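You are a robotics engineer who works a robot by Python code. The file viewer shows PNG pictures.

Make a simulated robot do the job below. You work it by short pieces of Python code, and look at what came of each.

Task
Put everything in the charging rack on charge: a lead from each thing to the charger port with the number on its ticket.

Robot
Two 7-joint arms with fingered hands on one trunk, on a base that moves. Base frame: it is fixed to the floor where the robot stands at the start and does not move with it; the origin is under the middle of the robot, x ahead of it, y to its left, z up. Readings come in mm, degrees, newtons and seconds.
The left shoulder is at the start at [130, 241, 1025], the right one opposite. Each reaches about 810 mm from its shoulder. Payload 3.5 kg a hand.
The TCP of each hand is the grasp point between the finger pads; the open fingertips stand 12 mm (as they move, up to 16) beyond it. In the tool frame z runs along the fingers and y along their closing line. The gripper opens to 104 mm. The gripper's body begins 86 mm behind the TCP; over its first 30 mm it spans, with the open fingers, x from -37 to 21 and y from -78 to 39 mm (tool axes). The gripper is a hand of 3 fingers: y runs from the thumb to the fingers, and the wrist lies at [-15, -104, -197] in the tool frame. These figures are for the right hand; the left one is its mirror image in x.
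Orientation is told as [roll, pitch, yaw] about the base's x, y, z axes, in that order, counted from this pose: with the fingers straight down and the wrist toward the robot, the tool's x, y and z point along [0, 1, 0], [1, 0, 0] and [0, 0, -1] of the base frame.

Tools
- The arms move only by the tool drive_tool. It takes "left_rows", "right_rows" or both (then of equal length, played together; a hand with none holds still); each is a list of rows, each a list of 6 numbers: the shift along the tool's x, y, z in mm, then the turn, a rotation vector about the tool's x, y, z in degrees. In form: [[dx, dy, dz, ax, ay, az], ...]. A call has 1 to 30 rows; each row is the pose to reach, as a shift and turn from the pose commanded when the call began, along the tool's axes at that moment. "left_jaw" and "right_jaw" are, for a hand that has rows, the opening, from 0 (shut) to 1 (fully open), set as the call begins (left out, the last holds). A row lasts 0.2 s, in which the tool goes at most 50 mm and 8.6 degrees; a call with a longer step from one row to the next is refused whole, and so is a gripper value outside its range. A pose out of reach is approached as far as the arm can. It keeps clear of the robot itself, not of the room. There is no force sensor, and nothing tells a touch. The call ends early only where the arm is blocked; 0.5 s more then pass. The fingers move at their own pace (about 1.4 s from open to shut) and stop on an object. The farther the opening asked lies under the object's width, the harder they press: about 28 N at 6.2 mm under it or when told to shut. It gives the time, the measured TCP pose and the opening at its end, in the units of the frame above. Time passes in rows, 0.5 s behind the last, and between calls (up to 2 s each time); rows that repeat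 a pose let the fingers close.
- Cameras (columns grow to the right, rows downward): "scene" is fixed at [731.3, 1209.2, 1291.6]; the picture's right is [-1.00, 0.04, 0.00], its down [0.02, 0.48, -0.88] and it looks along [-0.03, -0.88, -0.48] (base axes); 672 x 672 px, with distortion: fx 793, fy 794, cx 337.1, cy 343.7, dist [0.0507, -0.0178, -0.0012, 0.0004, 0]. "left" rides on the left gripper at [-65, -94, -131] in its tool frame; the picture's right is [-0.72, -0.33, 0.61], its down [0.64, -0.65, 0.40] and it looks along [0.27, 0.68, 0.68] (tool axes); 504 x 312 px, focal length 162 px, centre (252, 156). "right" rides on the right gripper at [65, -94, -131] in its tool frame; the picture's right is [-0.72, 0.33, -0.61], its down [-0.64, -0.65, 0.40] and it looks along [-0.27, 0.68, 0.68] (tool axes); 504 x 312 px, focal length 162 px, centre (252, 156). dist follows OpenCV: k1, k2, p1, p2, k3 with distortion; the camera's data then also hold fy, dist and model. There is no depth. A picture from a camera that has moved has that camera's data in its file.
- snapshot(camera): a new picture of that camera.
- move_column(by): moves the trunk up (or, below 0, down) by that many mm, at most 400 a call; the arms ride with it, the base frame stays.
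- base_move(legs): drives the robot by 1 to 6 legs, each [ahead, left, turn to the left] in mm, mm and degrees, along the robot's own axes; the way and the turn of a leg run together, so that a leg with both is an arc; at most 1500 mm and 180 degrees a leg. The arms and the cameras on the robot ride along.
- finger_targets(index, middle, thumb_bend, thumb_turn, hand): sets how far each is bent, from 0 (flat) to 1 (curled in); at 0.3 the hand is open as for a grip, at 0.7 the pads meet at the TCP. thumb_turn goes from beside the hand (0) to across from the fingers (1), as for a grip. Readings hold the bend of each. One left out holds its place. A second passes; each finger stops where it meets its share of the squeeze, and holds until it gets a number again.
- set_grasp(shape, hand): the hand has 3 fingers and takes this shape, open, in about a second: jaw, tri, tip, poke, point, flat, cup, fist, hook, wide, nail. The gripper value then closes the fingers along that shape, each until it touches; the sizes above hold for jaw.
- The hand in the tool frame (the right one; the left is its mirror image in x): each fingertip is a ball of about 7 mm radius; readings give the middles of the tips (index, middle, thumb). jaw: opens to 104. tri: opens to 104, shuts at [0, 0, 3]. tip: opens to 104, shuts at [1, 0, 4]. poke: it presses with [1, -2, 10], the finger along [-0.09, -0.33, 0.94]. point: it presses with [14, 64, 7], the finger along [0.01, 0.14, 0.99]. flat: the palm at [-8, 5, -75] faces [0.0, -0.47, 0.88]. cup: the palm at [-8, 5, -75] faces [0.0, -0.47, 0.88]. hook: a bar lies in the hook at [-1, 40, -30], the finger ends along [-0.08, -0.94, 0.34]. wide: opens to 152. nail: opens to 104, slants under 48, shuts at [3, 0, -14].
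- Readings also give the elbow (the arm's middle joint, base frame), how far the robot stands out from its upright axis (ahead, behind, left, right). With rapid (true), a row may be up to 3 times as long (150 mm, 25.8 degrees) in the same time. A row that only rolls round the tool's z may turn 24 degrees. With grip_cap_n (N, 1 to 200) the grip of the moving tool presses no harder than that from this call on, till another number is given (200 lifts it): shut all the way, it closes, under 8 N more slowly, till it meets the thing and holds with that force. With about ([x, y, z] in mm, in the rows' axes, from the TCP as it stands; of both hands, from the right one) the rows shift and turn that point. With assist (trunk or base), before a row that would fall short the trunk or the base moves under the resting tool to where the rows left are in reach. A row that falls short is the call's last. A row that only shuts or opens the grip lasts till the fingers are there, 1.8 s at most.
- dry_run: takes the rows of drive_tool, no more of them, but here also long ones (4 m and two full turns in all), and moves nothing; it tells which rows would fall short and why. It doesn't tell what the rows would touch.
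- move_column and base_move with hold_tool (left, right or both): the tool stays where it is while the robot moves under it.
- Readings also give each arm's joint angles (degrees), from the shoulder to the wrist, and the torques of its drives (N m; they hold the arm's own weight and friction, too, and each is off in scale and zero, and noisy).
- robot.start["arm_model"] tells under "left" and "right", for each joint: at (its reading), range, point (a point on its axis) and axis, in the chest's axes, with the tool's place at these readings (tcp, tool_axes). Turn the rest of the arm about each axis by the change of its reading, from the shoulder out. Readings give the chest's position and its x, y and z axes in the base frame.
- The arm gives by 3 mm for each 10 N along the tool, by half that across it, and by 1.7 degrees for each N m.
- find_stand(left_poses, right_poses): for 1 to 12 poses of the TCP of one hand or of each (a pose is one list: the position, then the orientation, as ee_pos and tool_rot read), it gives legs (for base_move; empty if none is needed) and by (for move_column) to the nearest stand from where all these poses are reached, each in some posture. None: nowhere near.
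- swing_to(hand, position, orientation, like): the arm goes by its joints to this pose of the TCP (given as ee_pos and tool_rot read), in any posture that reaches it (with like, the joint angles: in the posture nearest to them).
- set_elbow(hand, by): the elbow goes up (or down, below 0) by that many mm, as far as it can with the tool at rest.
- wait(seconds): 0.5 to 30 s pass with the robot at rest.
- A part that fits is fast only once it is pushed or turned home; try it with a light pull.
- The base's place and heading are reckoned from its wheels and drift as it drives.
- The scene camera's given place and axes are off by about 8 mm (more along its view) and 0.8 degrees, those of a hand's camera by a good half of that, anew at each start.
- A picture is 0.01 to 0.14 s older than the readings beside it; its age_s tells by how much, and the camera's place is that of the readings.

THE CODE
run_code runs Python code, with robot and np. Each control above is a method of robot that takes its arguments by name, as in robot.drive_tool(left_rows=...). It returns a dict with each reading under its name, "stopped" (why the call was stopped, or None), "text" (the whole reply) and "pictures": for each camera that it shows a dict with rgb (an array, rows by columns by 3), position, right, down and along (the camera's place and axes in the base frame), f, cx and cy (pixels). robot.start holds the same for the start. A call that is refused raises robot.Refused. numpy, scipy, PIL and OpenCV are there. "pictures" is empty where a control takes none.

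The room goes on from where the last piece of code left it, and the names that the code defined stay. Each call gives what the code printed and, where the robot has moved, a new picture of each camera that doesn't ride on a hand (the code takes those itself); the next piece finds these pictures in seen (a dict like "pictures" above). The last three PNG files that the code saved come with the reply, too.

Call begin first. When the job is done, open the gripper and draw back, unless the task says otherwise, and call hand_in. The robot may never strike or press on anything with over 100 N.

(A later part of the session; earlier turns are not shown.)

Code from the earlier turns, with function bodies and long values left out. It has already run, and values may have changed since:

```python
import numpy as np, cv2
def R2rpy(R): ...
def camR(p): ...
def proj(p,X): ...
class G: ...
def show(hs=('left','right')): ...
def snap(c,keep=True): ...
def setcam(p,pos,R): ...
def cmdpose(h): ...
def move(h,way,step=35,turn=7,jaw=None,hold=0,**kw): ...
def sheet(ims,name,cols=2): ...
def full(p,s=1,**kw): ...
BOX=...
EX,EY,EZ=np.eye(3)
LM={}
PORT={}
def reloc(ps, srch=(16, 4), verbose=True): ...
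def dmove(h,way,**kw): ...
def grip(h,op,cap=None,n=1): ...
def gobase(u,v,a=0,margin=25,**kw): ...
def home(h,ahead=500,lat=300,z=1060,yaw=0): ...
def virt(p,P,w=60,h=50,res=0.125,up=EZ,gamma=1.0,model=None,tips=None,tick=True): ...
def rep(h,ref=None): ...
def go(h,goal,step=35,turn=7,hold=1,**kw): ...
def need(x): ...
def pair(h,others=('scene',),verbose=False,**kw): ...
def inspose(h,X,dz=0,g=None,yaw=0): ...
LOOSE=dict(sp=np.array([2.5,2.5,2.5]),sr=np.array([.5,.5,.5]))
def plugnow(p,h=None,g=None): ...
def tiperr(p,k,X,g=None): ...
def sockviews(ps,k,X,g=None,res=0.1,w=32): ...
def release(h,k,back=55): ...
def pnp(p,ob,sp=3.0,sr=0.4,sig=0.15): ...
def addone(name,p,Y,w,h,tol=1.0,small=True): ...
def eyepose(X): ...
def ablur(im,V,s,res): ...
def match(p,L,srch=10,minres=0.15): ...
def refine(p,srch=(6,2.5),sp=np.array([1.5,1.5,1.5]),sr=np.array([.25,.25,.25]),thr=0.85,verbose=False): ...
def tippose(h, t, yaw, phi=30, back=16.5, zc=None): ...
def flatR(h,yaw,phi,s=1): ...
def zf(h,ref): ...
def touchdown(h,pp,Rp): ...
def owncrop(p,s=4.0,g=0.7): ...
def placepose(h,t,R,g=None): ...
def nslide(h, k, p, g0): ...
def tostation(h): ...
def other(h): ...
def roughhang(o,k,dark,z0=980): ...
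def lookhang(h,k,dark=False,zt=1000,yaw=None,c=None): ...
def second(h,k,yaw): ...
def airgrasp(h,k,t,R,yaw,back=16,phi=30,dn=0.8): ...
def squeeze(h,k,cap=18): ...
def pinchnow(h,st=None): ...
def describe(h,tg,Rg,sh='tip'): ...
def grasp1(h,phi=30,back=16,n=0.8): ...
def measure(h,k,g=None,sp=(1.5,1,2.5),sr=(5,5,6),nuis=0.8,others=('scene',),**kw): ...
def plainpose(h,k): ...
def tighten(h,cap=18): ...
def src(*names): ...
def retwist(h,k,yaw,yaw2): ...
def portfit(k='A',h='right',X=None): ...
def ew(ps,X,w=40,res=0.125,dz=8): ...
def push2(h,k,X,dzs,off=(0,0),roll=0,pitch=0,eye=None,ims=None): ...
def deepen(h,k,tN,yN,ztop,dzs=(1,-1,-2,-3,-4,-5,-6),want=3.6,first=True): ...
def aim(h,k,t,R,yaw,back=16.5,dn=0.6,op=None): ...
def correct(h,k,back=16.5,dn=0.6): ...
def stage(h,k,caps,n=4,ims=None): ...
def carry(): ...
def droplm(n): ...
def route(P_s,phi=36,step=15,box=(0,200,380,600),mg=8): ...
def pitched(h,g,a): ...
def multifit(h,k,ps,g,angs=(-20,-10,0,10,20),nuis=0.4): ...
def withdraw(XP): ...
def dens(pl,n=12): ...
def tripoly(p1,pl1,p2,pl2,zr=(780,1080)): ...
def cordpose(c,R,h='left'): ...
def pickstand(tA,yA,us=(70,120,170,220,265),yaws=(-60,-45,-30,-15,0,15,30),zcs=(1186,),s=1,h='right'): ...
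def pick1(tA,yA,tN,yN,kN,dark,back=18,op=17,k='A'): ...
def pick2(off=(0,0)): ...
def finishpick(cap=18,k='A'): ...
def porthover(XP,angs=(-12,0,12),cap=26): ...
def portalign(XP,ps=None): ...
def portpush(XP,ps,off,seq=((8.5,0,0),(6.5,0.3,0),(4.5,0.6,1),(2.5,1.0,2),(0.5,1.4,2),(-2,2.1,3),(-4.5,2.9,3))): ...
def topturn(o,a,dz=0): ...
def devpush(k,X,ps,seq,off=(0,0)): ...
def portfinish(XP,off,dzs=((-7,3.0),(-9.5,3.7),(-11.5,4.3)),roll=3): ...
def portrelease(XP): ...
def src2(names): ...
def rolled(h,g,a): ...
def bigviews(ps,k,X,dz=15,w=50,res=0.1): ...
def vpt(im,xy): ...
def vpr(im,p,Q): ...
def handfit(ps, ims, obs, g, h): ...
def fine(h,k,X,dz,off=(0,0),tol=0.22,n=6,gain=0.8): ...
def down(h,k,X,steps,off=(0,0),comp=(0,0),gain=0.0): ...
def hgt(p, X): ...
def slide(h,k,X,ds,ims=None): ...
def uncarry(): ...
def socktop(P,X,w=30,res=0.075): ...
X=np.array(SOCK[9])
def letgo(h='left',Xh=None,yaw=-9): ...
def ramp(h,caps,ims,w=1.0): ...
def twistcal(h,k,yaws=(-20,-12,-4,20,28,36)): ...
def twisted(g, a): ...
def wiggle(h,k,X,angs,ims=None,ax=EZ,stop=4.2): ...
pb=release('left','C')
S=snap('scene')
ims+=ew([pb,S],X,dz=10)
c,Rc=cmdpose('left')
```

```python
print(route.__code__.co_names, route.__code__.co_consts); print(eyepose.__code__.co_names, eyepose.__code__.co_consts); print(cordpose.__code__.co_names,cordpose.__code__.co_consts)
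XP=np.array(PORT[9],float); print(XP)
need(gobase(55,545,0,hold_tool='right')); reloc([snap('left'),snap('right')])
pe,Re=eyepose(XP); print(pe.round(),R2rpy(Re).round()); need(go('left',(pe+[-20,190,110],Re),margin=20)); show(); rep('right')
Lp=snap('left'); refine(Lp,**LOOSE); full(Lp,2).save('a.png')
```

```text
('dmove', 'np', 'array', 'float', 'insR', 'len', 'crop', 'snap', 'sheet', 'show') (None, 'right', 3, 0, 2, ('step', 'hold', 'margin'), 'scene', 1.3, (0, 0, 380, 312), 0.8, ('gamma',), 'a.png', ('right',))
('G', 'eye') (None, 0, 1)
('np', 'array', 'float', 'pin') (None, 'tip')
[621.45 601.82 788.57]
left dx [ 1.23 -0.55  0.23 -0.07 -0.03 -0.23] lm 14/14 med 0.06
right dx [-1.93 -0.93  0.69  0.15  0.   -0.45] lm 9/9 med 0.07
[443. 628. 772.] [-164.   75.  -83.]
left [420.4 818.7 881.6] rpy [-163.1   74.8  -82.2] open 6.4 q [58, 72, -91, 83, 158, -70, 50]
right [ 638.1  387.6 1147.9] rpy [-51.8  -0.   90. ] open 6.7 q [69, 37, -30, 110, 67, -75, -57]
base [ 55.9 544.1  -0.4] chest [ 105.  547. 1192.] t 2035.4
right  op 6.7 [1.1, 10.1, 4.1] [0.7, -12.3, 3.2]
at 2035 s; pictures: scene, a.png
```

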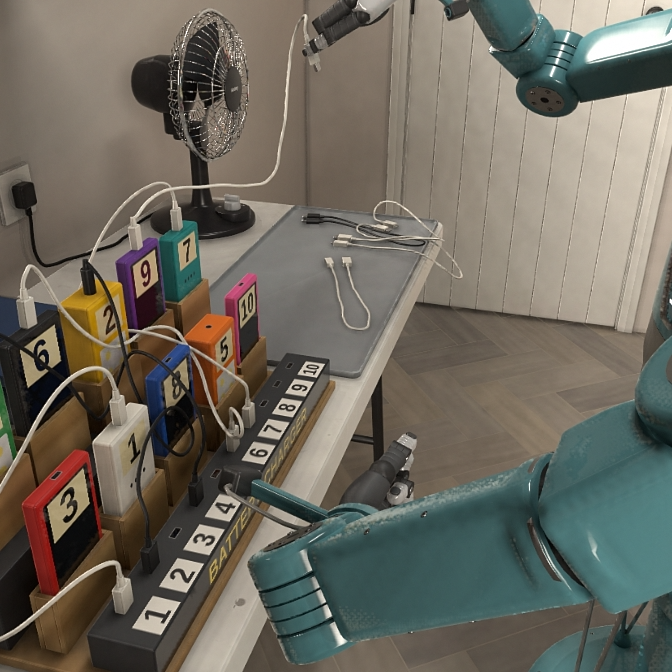

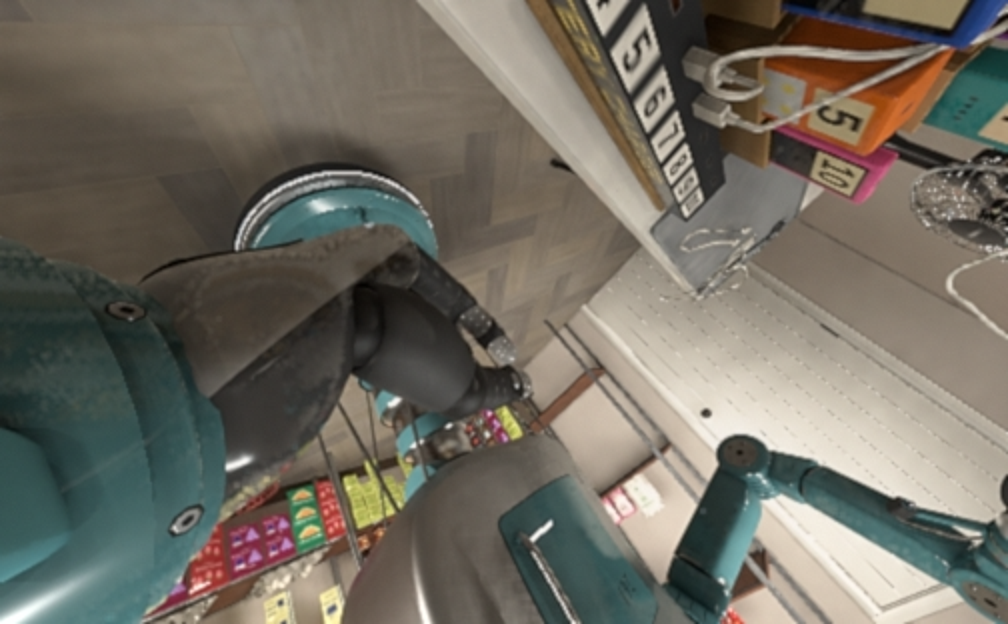

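```python
route([(570,470,1150),(490,570,1120),(470,600,1030)],phi=36,box=(0,100,480,580))
```

```text
right [ 471.6  599.3 1029.3] rpy [-53.9  -0.1  90.2] open 6.7 q [60, 14, -67, 135, 17, -86, -17]
base [ 55.9 544.1  -0.4] chest [ 105.  547. 1192.] t 2041.7
at 2042 s; pictures: scene, a.png
```

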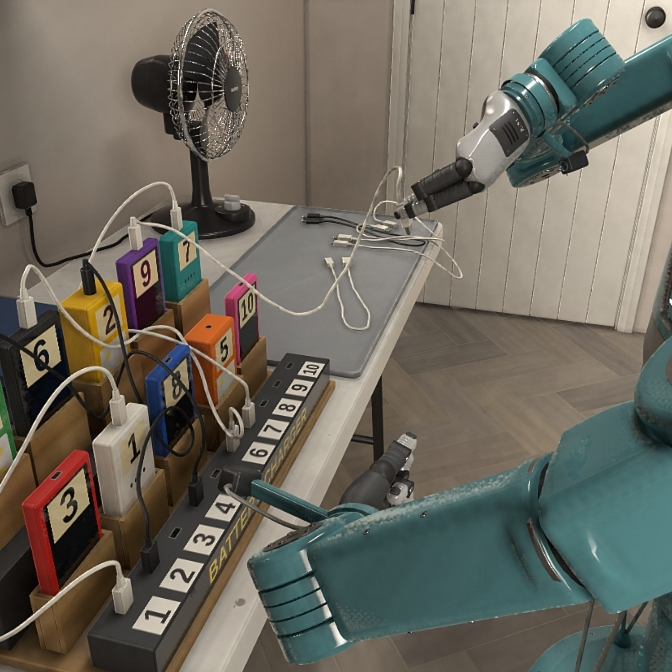

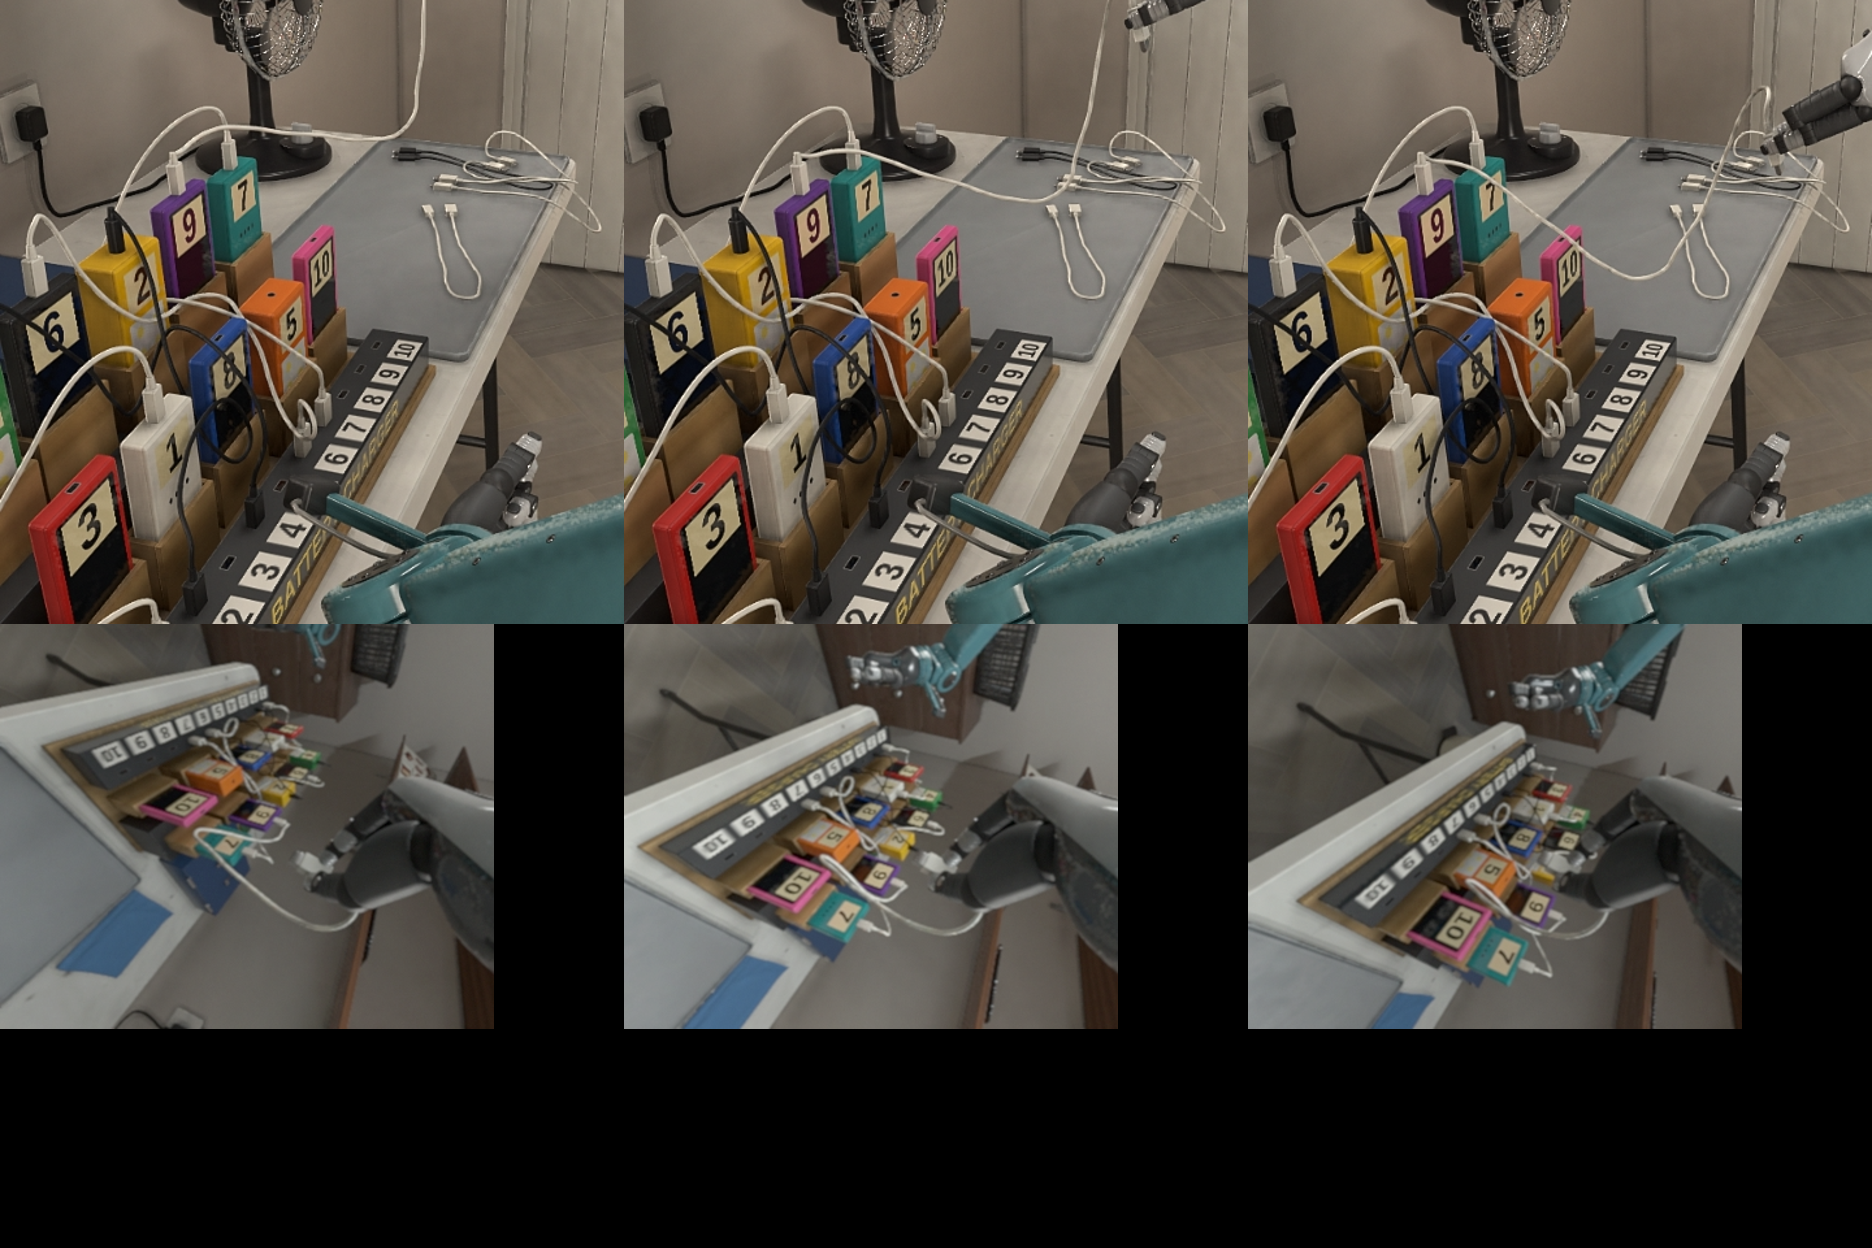

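```python
route([(560,603,1060),(630,603,1050),(640,605,990)],phi=36,box=(0,100,480,580))
```

```text
right [642.  605.2 991. ] rpy [-53.9  -0.1  90.1] open 6.7 q [64, 14, -62, 99, 29, -56, -35]
base [ 55.9 544.1  -0.4] chest [ 105.  547. 1192.] t 2046.7
at 2047 s; pictures: scene, a.png
```

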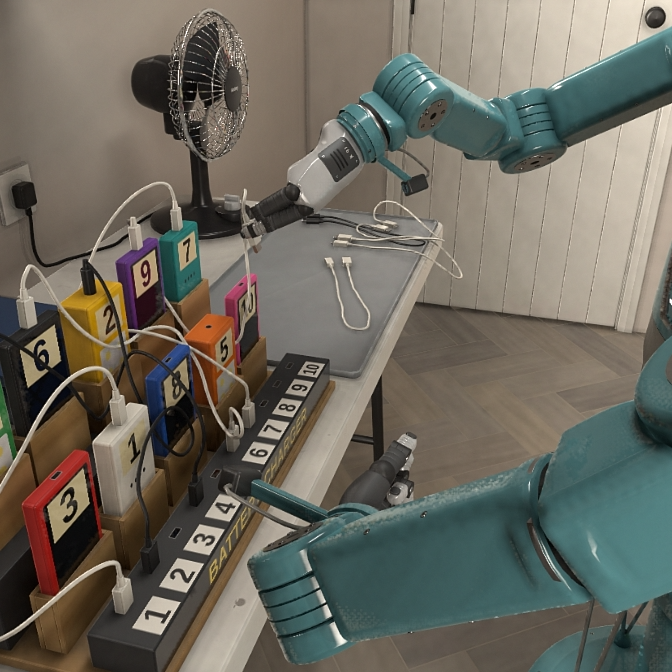

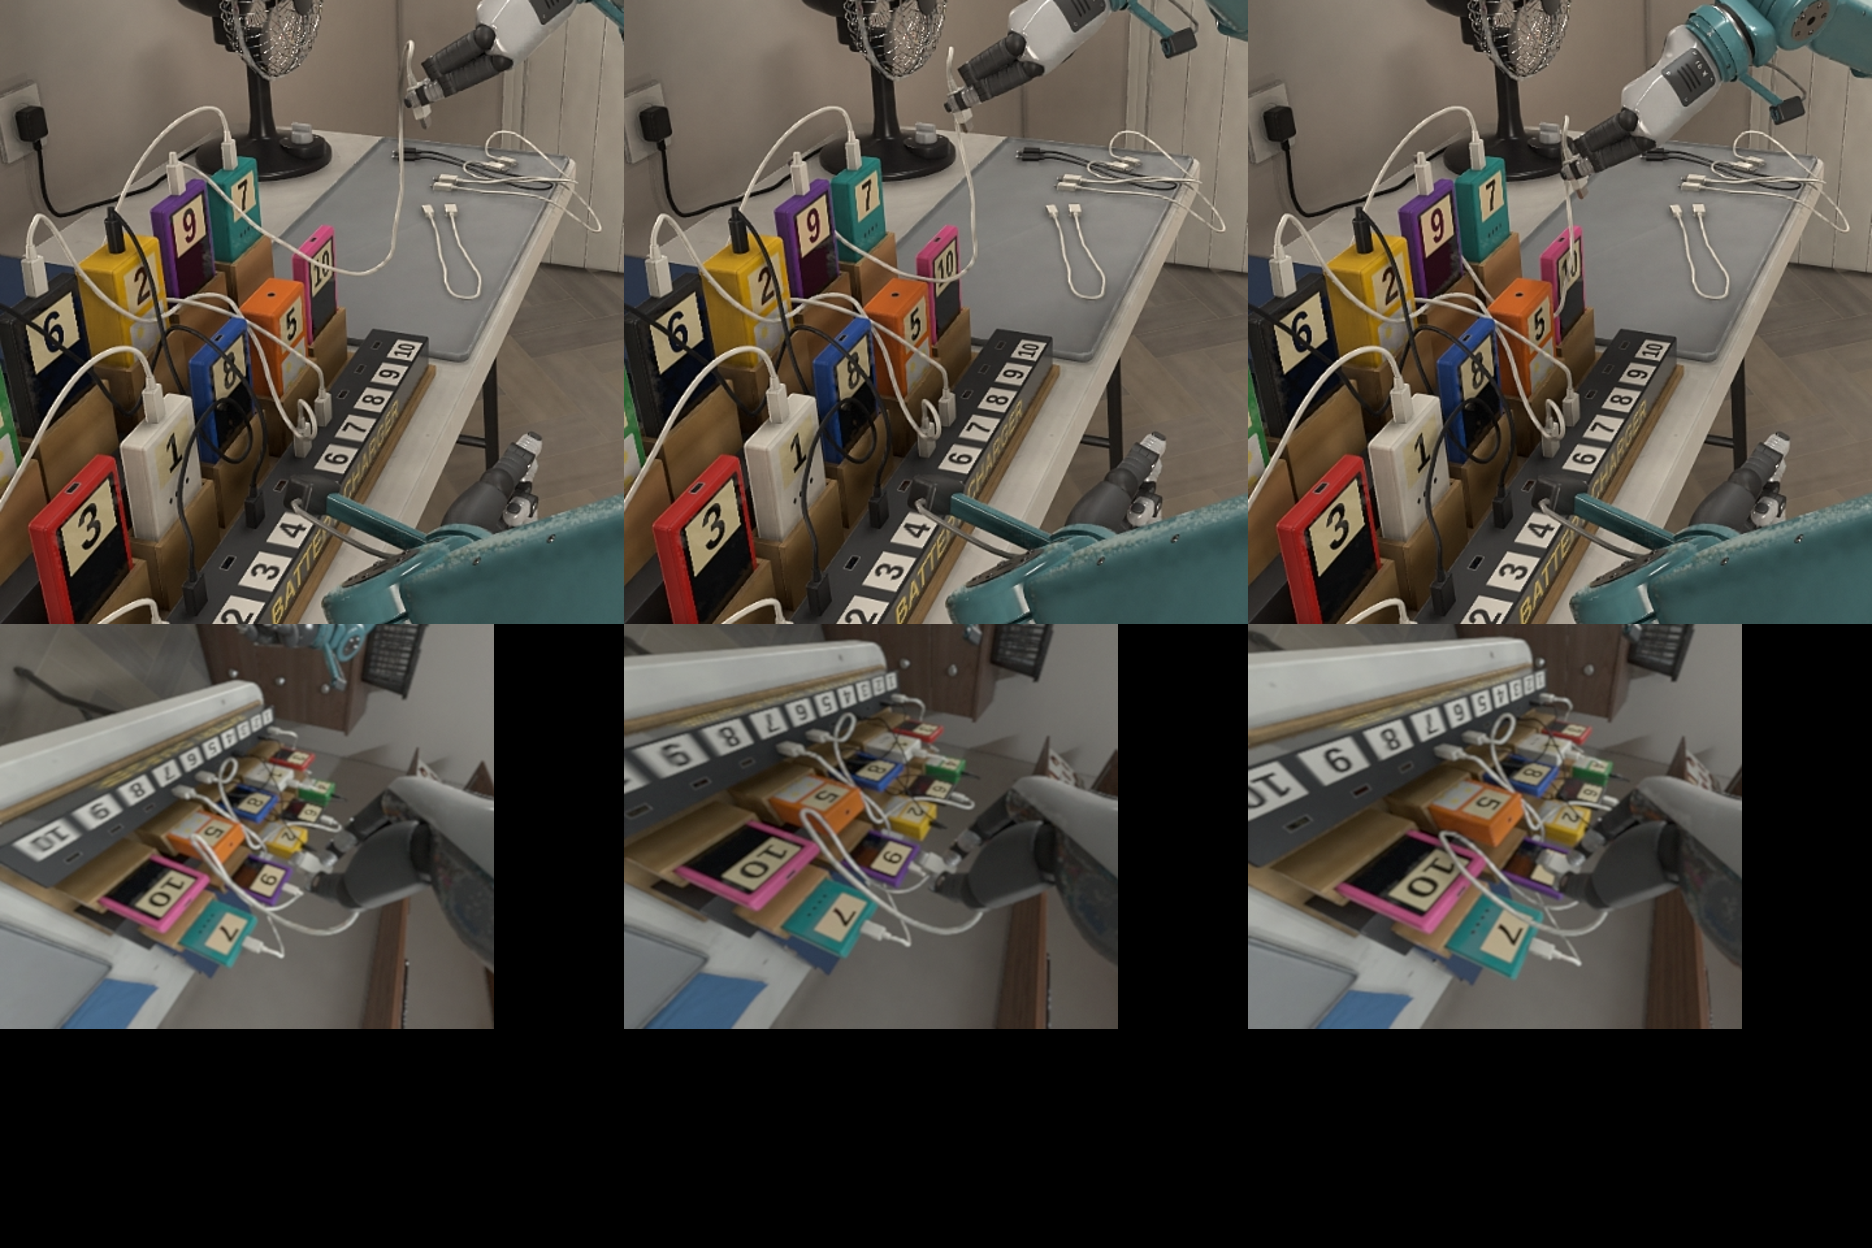

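```python
route([(650,660,1020),(690,660,1010),(685,658,960)],phi=36,box=(60,130,400,470))
```

```text
right [686.9 656.9 958.4] rpy [-54.1  -0.1  90.2] open 6.4 q [66, 2, -64, 76, 29, -45, -40]
base [ 55.9 544.1  -0.4] chest [ 105.  547. 1192.] t 2050.6
at 2051 s; pictures: scene, a.png
```

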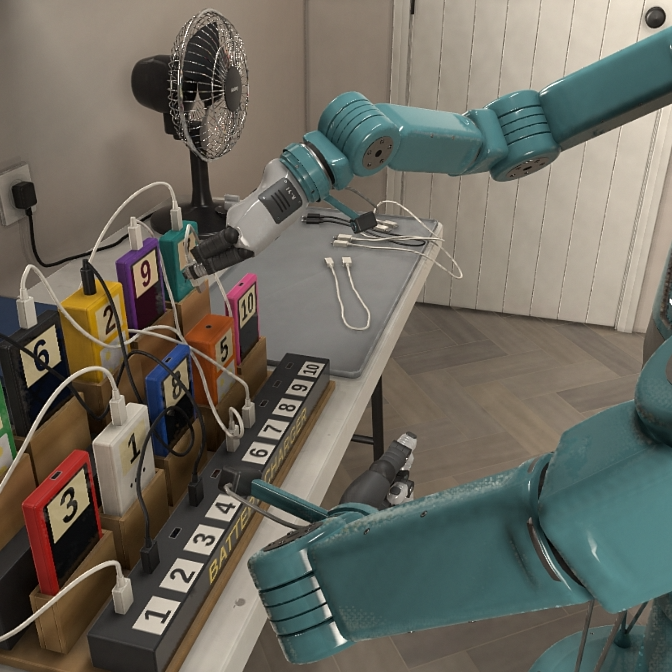

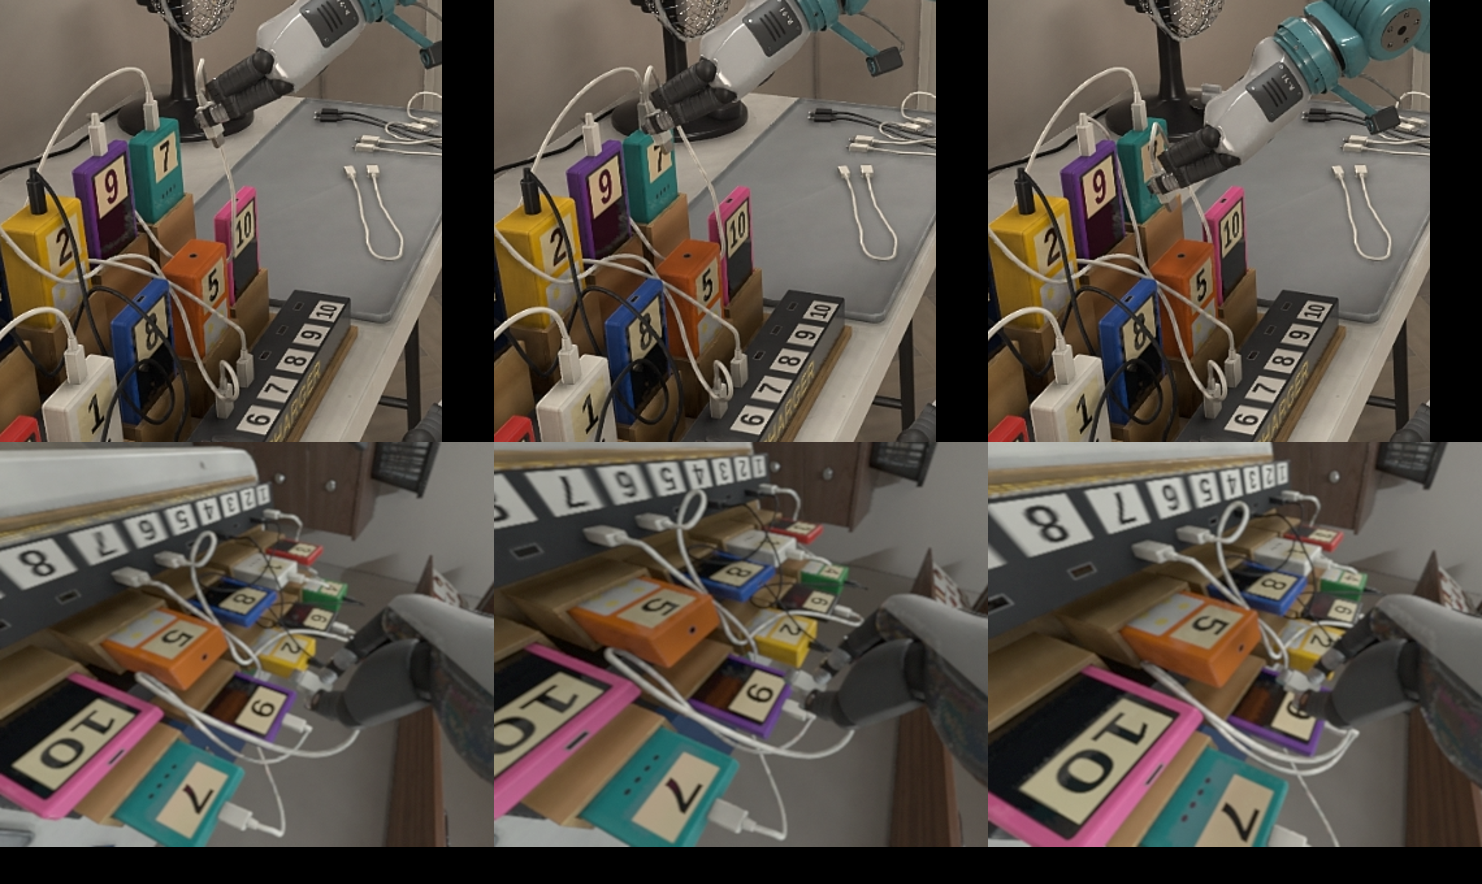

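```python
route([(635,655,945),(605,645,900),(605,615,868)],phi=36,box=(100,170,440,510))
```

```text
right [605.6 614.3 869.1] rpy [-54.   -0.1  89.8] open 6.4 q [48, 13, -66, 95, 12, -44, -31]
base [ 55.9 544.1  -0.4] chest [ 105.  547. 1192.] t 2054.4
at 2054 s; pictures: scene, a.png
```

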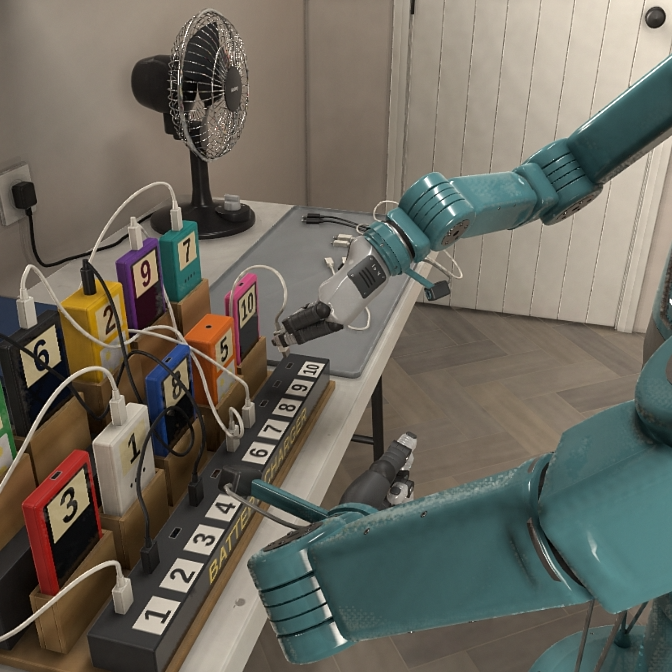

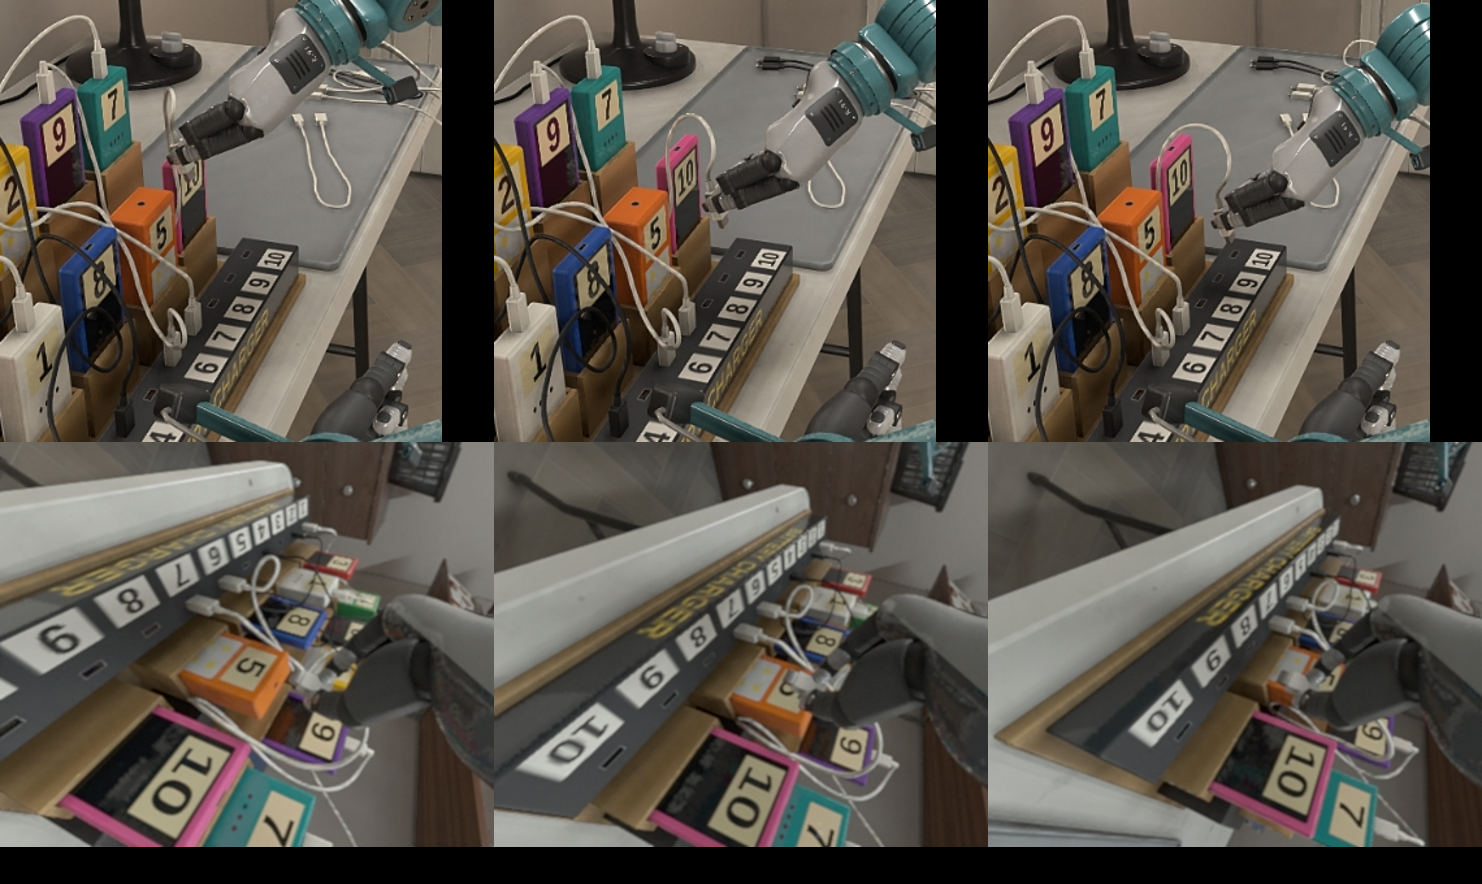

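```python
need(move('right',inspose('right',XP,42),step=10,hold=1))
ps=porthover(XP,angs=(0,9,18)); sheet(G.ims,'a.png'); rep('right')
```

```text
right  op 7.1 [0.5, 10.1, 4.6] [-0.2, -11.8, 3.5]
[8.0, 7.7, 8.4]
right pinch(back,w,n) [16.1  0.8  3.3] rot(tw,pitch,yaw) [  0.5 -14.2   2.1] tip [22.3 -1.1 14. ]
err [-3.   5.2 18.4] [-0.4 14.  -1.9] 12 0
right  op 7.6 [2.3, 10.2, 4.2] [0.4, -12.8, 2.6]
at 2062 s; pictures: scene, a.png
```

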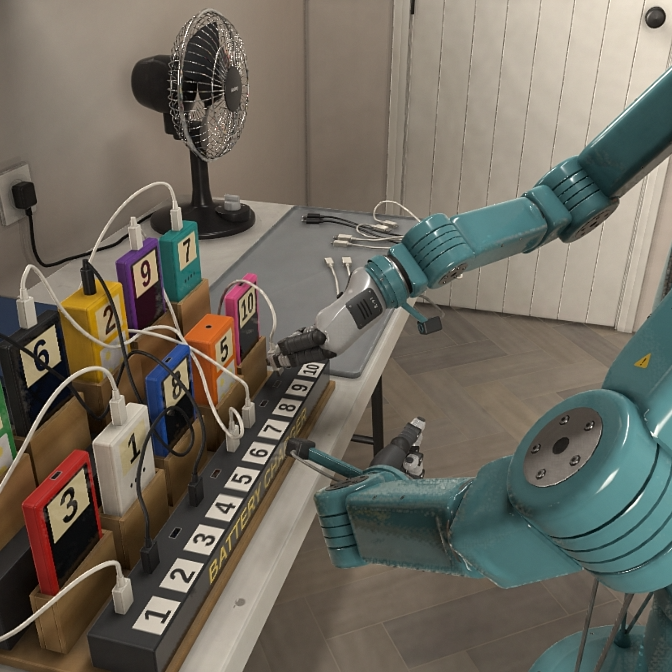

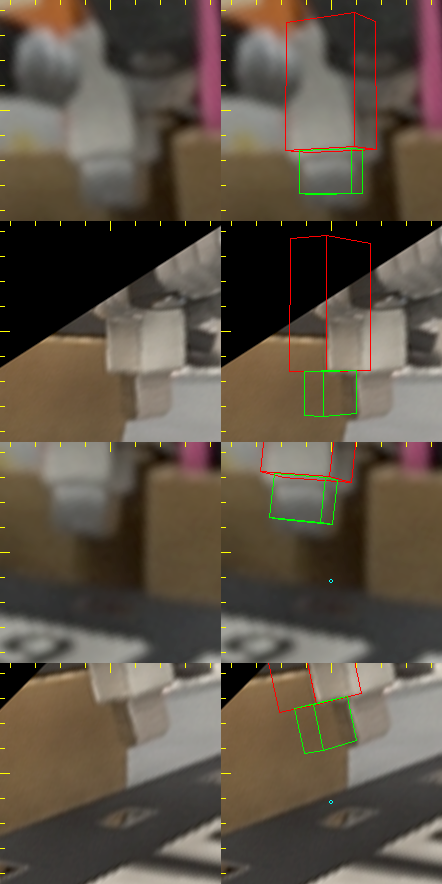

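```python
src2(['refine','reloc','sync','pair']); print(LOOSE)
Lp=ps[1]; full(Lp,2).save('a.png')
```

```text
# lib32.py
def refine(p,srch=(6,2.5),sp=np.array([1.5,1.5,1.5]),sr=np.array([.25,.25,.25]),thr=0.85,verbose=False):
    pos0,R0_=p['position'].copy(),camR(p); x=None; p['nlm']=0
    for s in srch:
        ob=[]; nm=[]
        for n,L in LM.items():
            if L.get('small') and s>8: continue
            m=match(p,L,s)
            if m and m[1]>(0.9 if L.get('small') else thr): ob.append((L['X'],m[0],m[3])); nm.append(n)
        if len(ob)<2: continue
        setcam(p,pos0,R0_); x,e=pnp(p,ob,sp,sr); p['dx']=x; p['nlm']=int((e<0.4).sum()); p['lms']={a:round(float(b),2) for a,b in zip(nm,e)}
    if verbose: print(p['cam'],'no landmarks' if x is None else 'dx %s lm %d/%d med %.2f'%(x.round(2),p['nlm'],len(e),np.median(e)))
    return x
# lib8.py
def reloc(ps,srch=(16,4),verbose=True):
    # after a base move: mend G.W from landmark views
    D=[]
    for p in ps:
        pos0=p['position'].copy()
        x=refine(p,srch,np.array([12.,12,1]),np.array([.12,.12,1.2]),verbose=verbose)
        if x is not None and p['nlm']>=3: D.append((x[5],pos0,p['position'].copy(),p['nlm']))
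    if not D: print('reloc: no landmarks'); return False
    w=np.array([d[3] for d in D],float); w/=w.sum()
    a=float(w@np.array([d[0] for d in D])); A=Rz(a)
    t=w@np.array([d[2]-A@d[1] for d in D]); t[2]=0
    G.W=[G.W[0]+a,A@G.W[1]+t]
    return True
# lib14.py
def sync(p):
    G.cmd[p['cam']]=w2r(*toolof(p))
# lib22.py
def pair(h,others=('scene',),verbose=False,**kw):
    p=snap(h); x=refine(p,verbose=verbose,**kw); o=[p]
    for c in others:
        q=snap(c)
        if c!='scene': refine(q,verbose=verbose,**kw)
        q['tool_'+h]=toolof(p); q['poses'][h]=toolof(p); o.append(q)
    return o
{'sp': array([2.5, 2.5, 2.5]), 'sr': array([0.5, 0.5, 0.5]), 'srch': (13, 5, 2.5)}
at 2062 s; pictures: a.png
```

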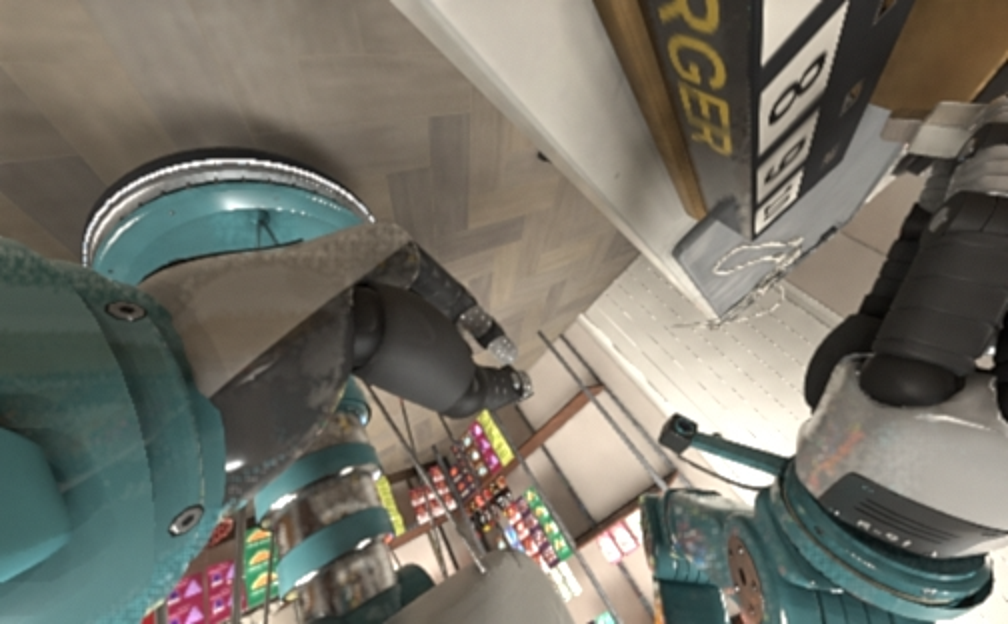

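```python
print(list(LM.keys()))
for n,L in LM.items():
    m=match(Lp,L,13)
    if m: print(n,np.round(m[0],1),round(m[1],2),proj(Lp,L['X']).round(1))
pe,Re=eyepose(XP); need(dmove('left',(pe+[-8,14,14],Re),step=10,hold=2,margin=8))
Lp=snap('left'); refine(Lp,verbose=True,**LOOSE); print(Lp.get('lms'))
```

```text
['L1', 'L2', 'L3', 'L4', 'L5', 'L6', 'L7', 'L8', 'L9', 'L10', 'T3', 'T1', 'T8', 'T5', 'T10', 'F_855', 'F_835', 'F_815', 'F_797', 'F_780', 'F_757', 'F_735', 'F_712', 'D1_0', 'D1_1', 'D1_2', 'D1_3', 'D3_0', 'D3_1', 'D3_2', 'D3_3', 'D3_4', 'D3_5', 'D3_6', 'D5_0', 'D5_1', 'D5_2', 'D5_3', 'D5_4', 'D5_5', 'D8_0', 'D8_1', 'D8_2', 'D8_3', 'D8_4', 'D8_5', 'D8_6', 'D10_0', 'D10_1', 'D10_2', 'D10_3', 'D10_4', 'D10_5', 'D10_6', 'F_895', 'F_875', 'F_692', 'F_672', 'F_652', 'F_633']
L9 [391.   81.3] 0.93 [[391.2  75.7]]
F_672 [348.4  32.5] 0.91 [[348.   24.9]]
F_652 [352.2  52.7] 0.89 [[352.   46.9]]
F_633 [355.4  68.9] 0.91 [[354.8  62.7]]
left dx [ 1.63  0.98 -1.13  0.18  0.13  0.36] lm 4/5 med 0.11
{'L9': 0.11, 'L10': 0.05, 'F_672': 0.02, 'F_652': 0.27, 'F_633': 0.43}
at 2063 s; pictures: scene
```

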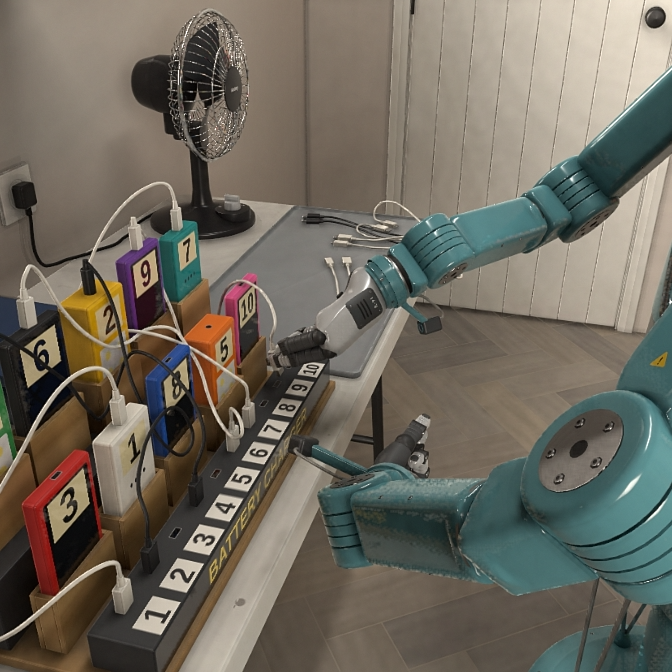

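```python
ps=pair('right',('left',),**LOOSE); multifit('right','A',ps,G.g['right'],angs=(-6,0,6,12)); print('err',*[x.round(1) for x in tiperr(ps[0],'A',XP)],ps[0].get('nlm'),ps[1].get('nlm'))
sheet(G.ims+sockviews(ps,'A',XP+[0,0,6],res=0.2,w=44),'a.png')
```

```text
[6.9, 5.3, 5.4, 5.5]
right pinch(back,w,n) [16.5  0.7 -0.1] rot(tw,pitch,yaw) [  0.6 -10.5   3.9] tip [23.2 -2.3 12.2]
err [-4.9  4.  18.6] [-2.3 10.4 -2.1] 12 4
at 2063 s; pictures: a.png
```

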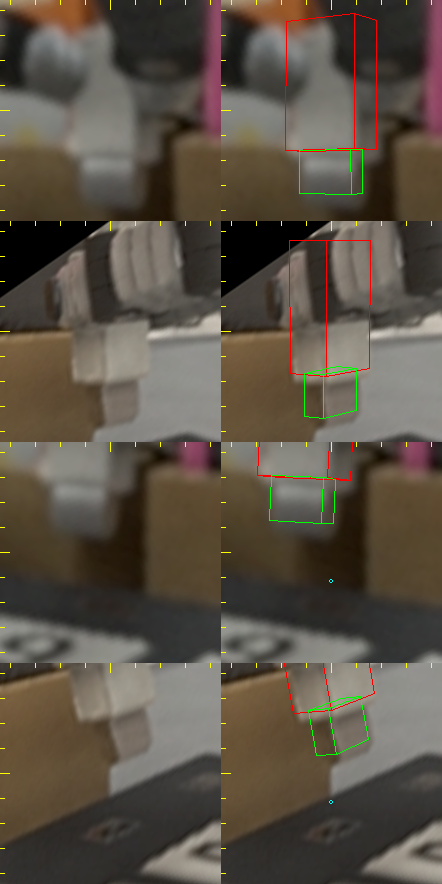

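```python
g=G.g['right']; g=(g[0]+g[1][:,0]*1.8,g[1]); multifit('right','A',ps,g,angs=(-4,0,4))
ps=portalign(XP,ps); sheet(G.ims,'a.png')
```

```text
[5.4, 5.3, 5.4]
right pinch(back,w,n) [17.7  0.2 -0.1] rot(tw,pitch,yaw) [  1.8 -11.3   3.3] tip [24.4 -2.6 12.3]
[8.4]
right pinch(back,w,n) [17.5  0.8  0.4] rot(tw,pitch,yaw) [  0.6 -13.4   4.4] tip [24.4 -2.5 11.8]
servo err [-0.1  -0.29  0.55] [-0.   0.2  0. ] lm 11 it 2
servo err [-0.17  0.02 -0.56] [ 0.  -0.3 -0.5] lm 11 it 3
err [-0.2  0.   1.7] [ 0.  -0.3 -0.5] 11 0
at 2068 s; pictures: scene, a.png
```

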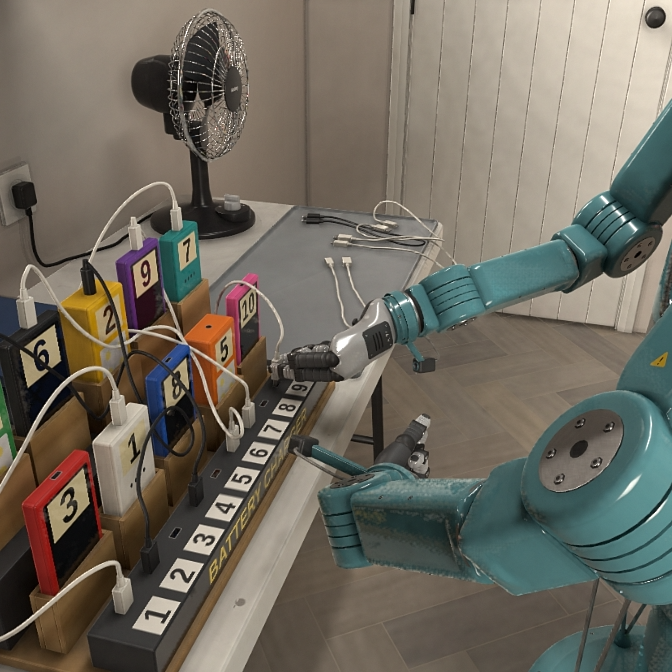

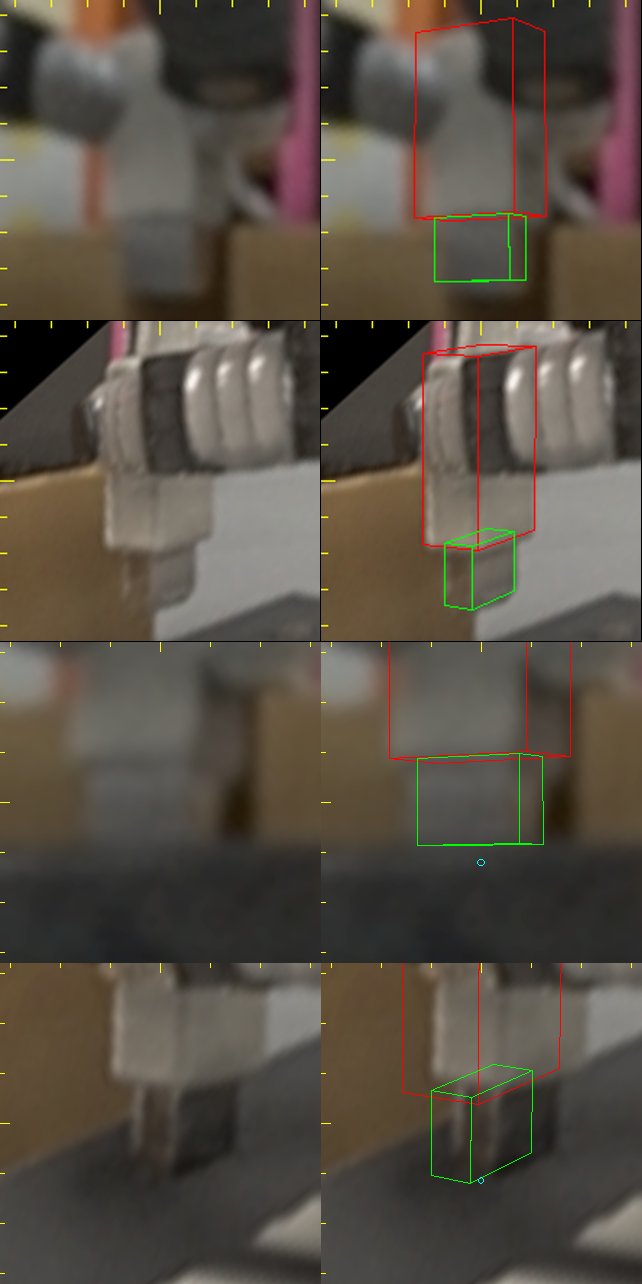

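```python
def portrect(X,a=2.5,b=6.3): return [(np.array(X)+[i*a,j*b,0],0.1) for i in(-1,1) for j in(-1,1)]
G.eyefix=(Lp['position'].copy(),camR(Lp).copy())
def eye():
    E=snap('left'); x=refine(E,**LOOSE)
    if x is None or E['nlm']<3: setcam(E,*G.eyefix)
    return E
E=eye(); t_,R_=plugnow(ps[0])
sheet([virt(E,XP+[0,0,5],32,32,0.08,gamma=0.5,tips=portrect(XP)),virt(E,XP+[0,0,5],32,32,0.08,gamma=0.5,model=('A',t_,R_)),virt(E,np.array(PORT[8]),32,32,0.08,gamma=0.5,tips=portrect(PORT[8])),virt(Lp,XP+[0,0,5],32,32,0.08,gamma=0.5,tips=portrect(XP)),virt(ps[0],XP+[0,0,5],32,32,0.08,gamma=0.5,tips=portrect(XP))],'a.png'); print(E.get('nlm'))
```

```text
0
at 2068 s; pictures: a.png
```

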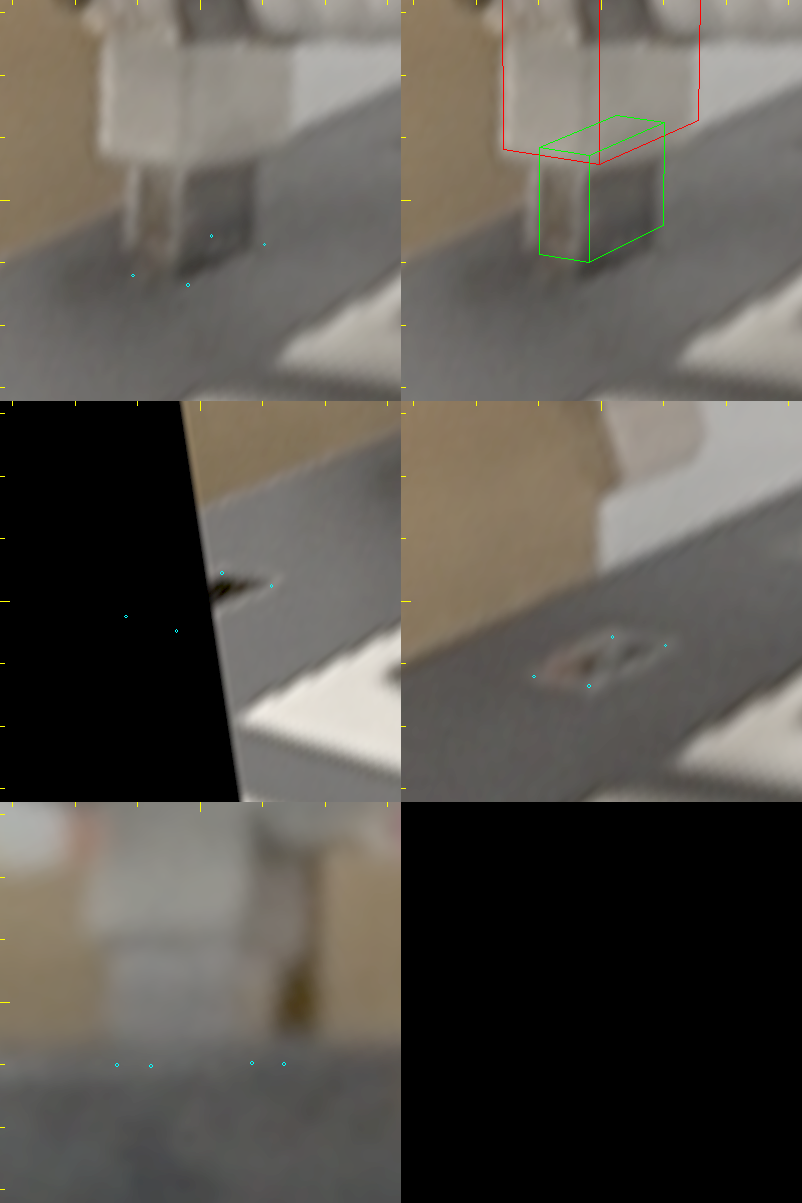

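```python
if 'refine0' not in globals(): refine0=refine
G.useeye=True
def refine(p,*a,**kw):
    x=refine0(p,*a,**kw)
    if G.useeye and p['cam']=='left' and p['nlm']<3 and np.linalg.norm(p['position']-G.eyefix[0])<8: setcam(p,*G.eyefix)
    return x
off=(-0.4,-0.7)
portpush(XP,ps,off); sheet(G.ims,'a.png')
```

```text
cmd 8.5 pinch [-0.7 -0.9 26.9] F [-0.9 -0.3  2.1] lm 12 [2.4, 9.4, 4.5] [1.6, -12.5, 3.4]
cmd 6.5 pinch [-0.9 -0.7 24.8] F [1.6 1.8 2.7] lm 12 [0.9, 9.3, 3.9] [0.8, -11.6, 3.3]
cmd 4.5 pinch [-0.6 -0.7 24.2] F [-0.5  0.4  4.6] lm 12 [0.9, 9.3, 3.9] [1.3, -10.7, 2.1]
cmd 2.5 pinch [-0.8 -0.8 23.1] F [-0.9 -0.4  6.1] lm 12 [0.9, 9.3, 3.9] [-0.4, -10.9, 2.9]
cmd 0.5 pinch [-0.9 -0.8 22.3] F [1.2 1.3 6.2] lm 12 [0.9, 9.3, 3.9] [-0.4, -10.9, 2.9]
cmd -2.0 pinch [-1.  -1.3 20.9] F [2.6 1.8 8.8] lm 11 [0.9, 9.3, 3.9] [-0.4, -10.9, 2.9]
cmd -4.5 pinch [-0.8 -1.6 18.4] F [5.  5.1 7. ] lm 11 [0.9, 9.3, 3.9] [-0.4, -10.9, 2.9]
at 2074 s; pictures: scene, a.png
```

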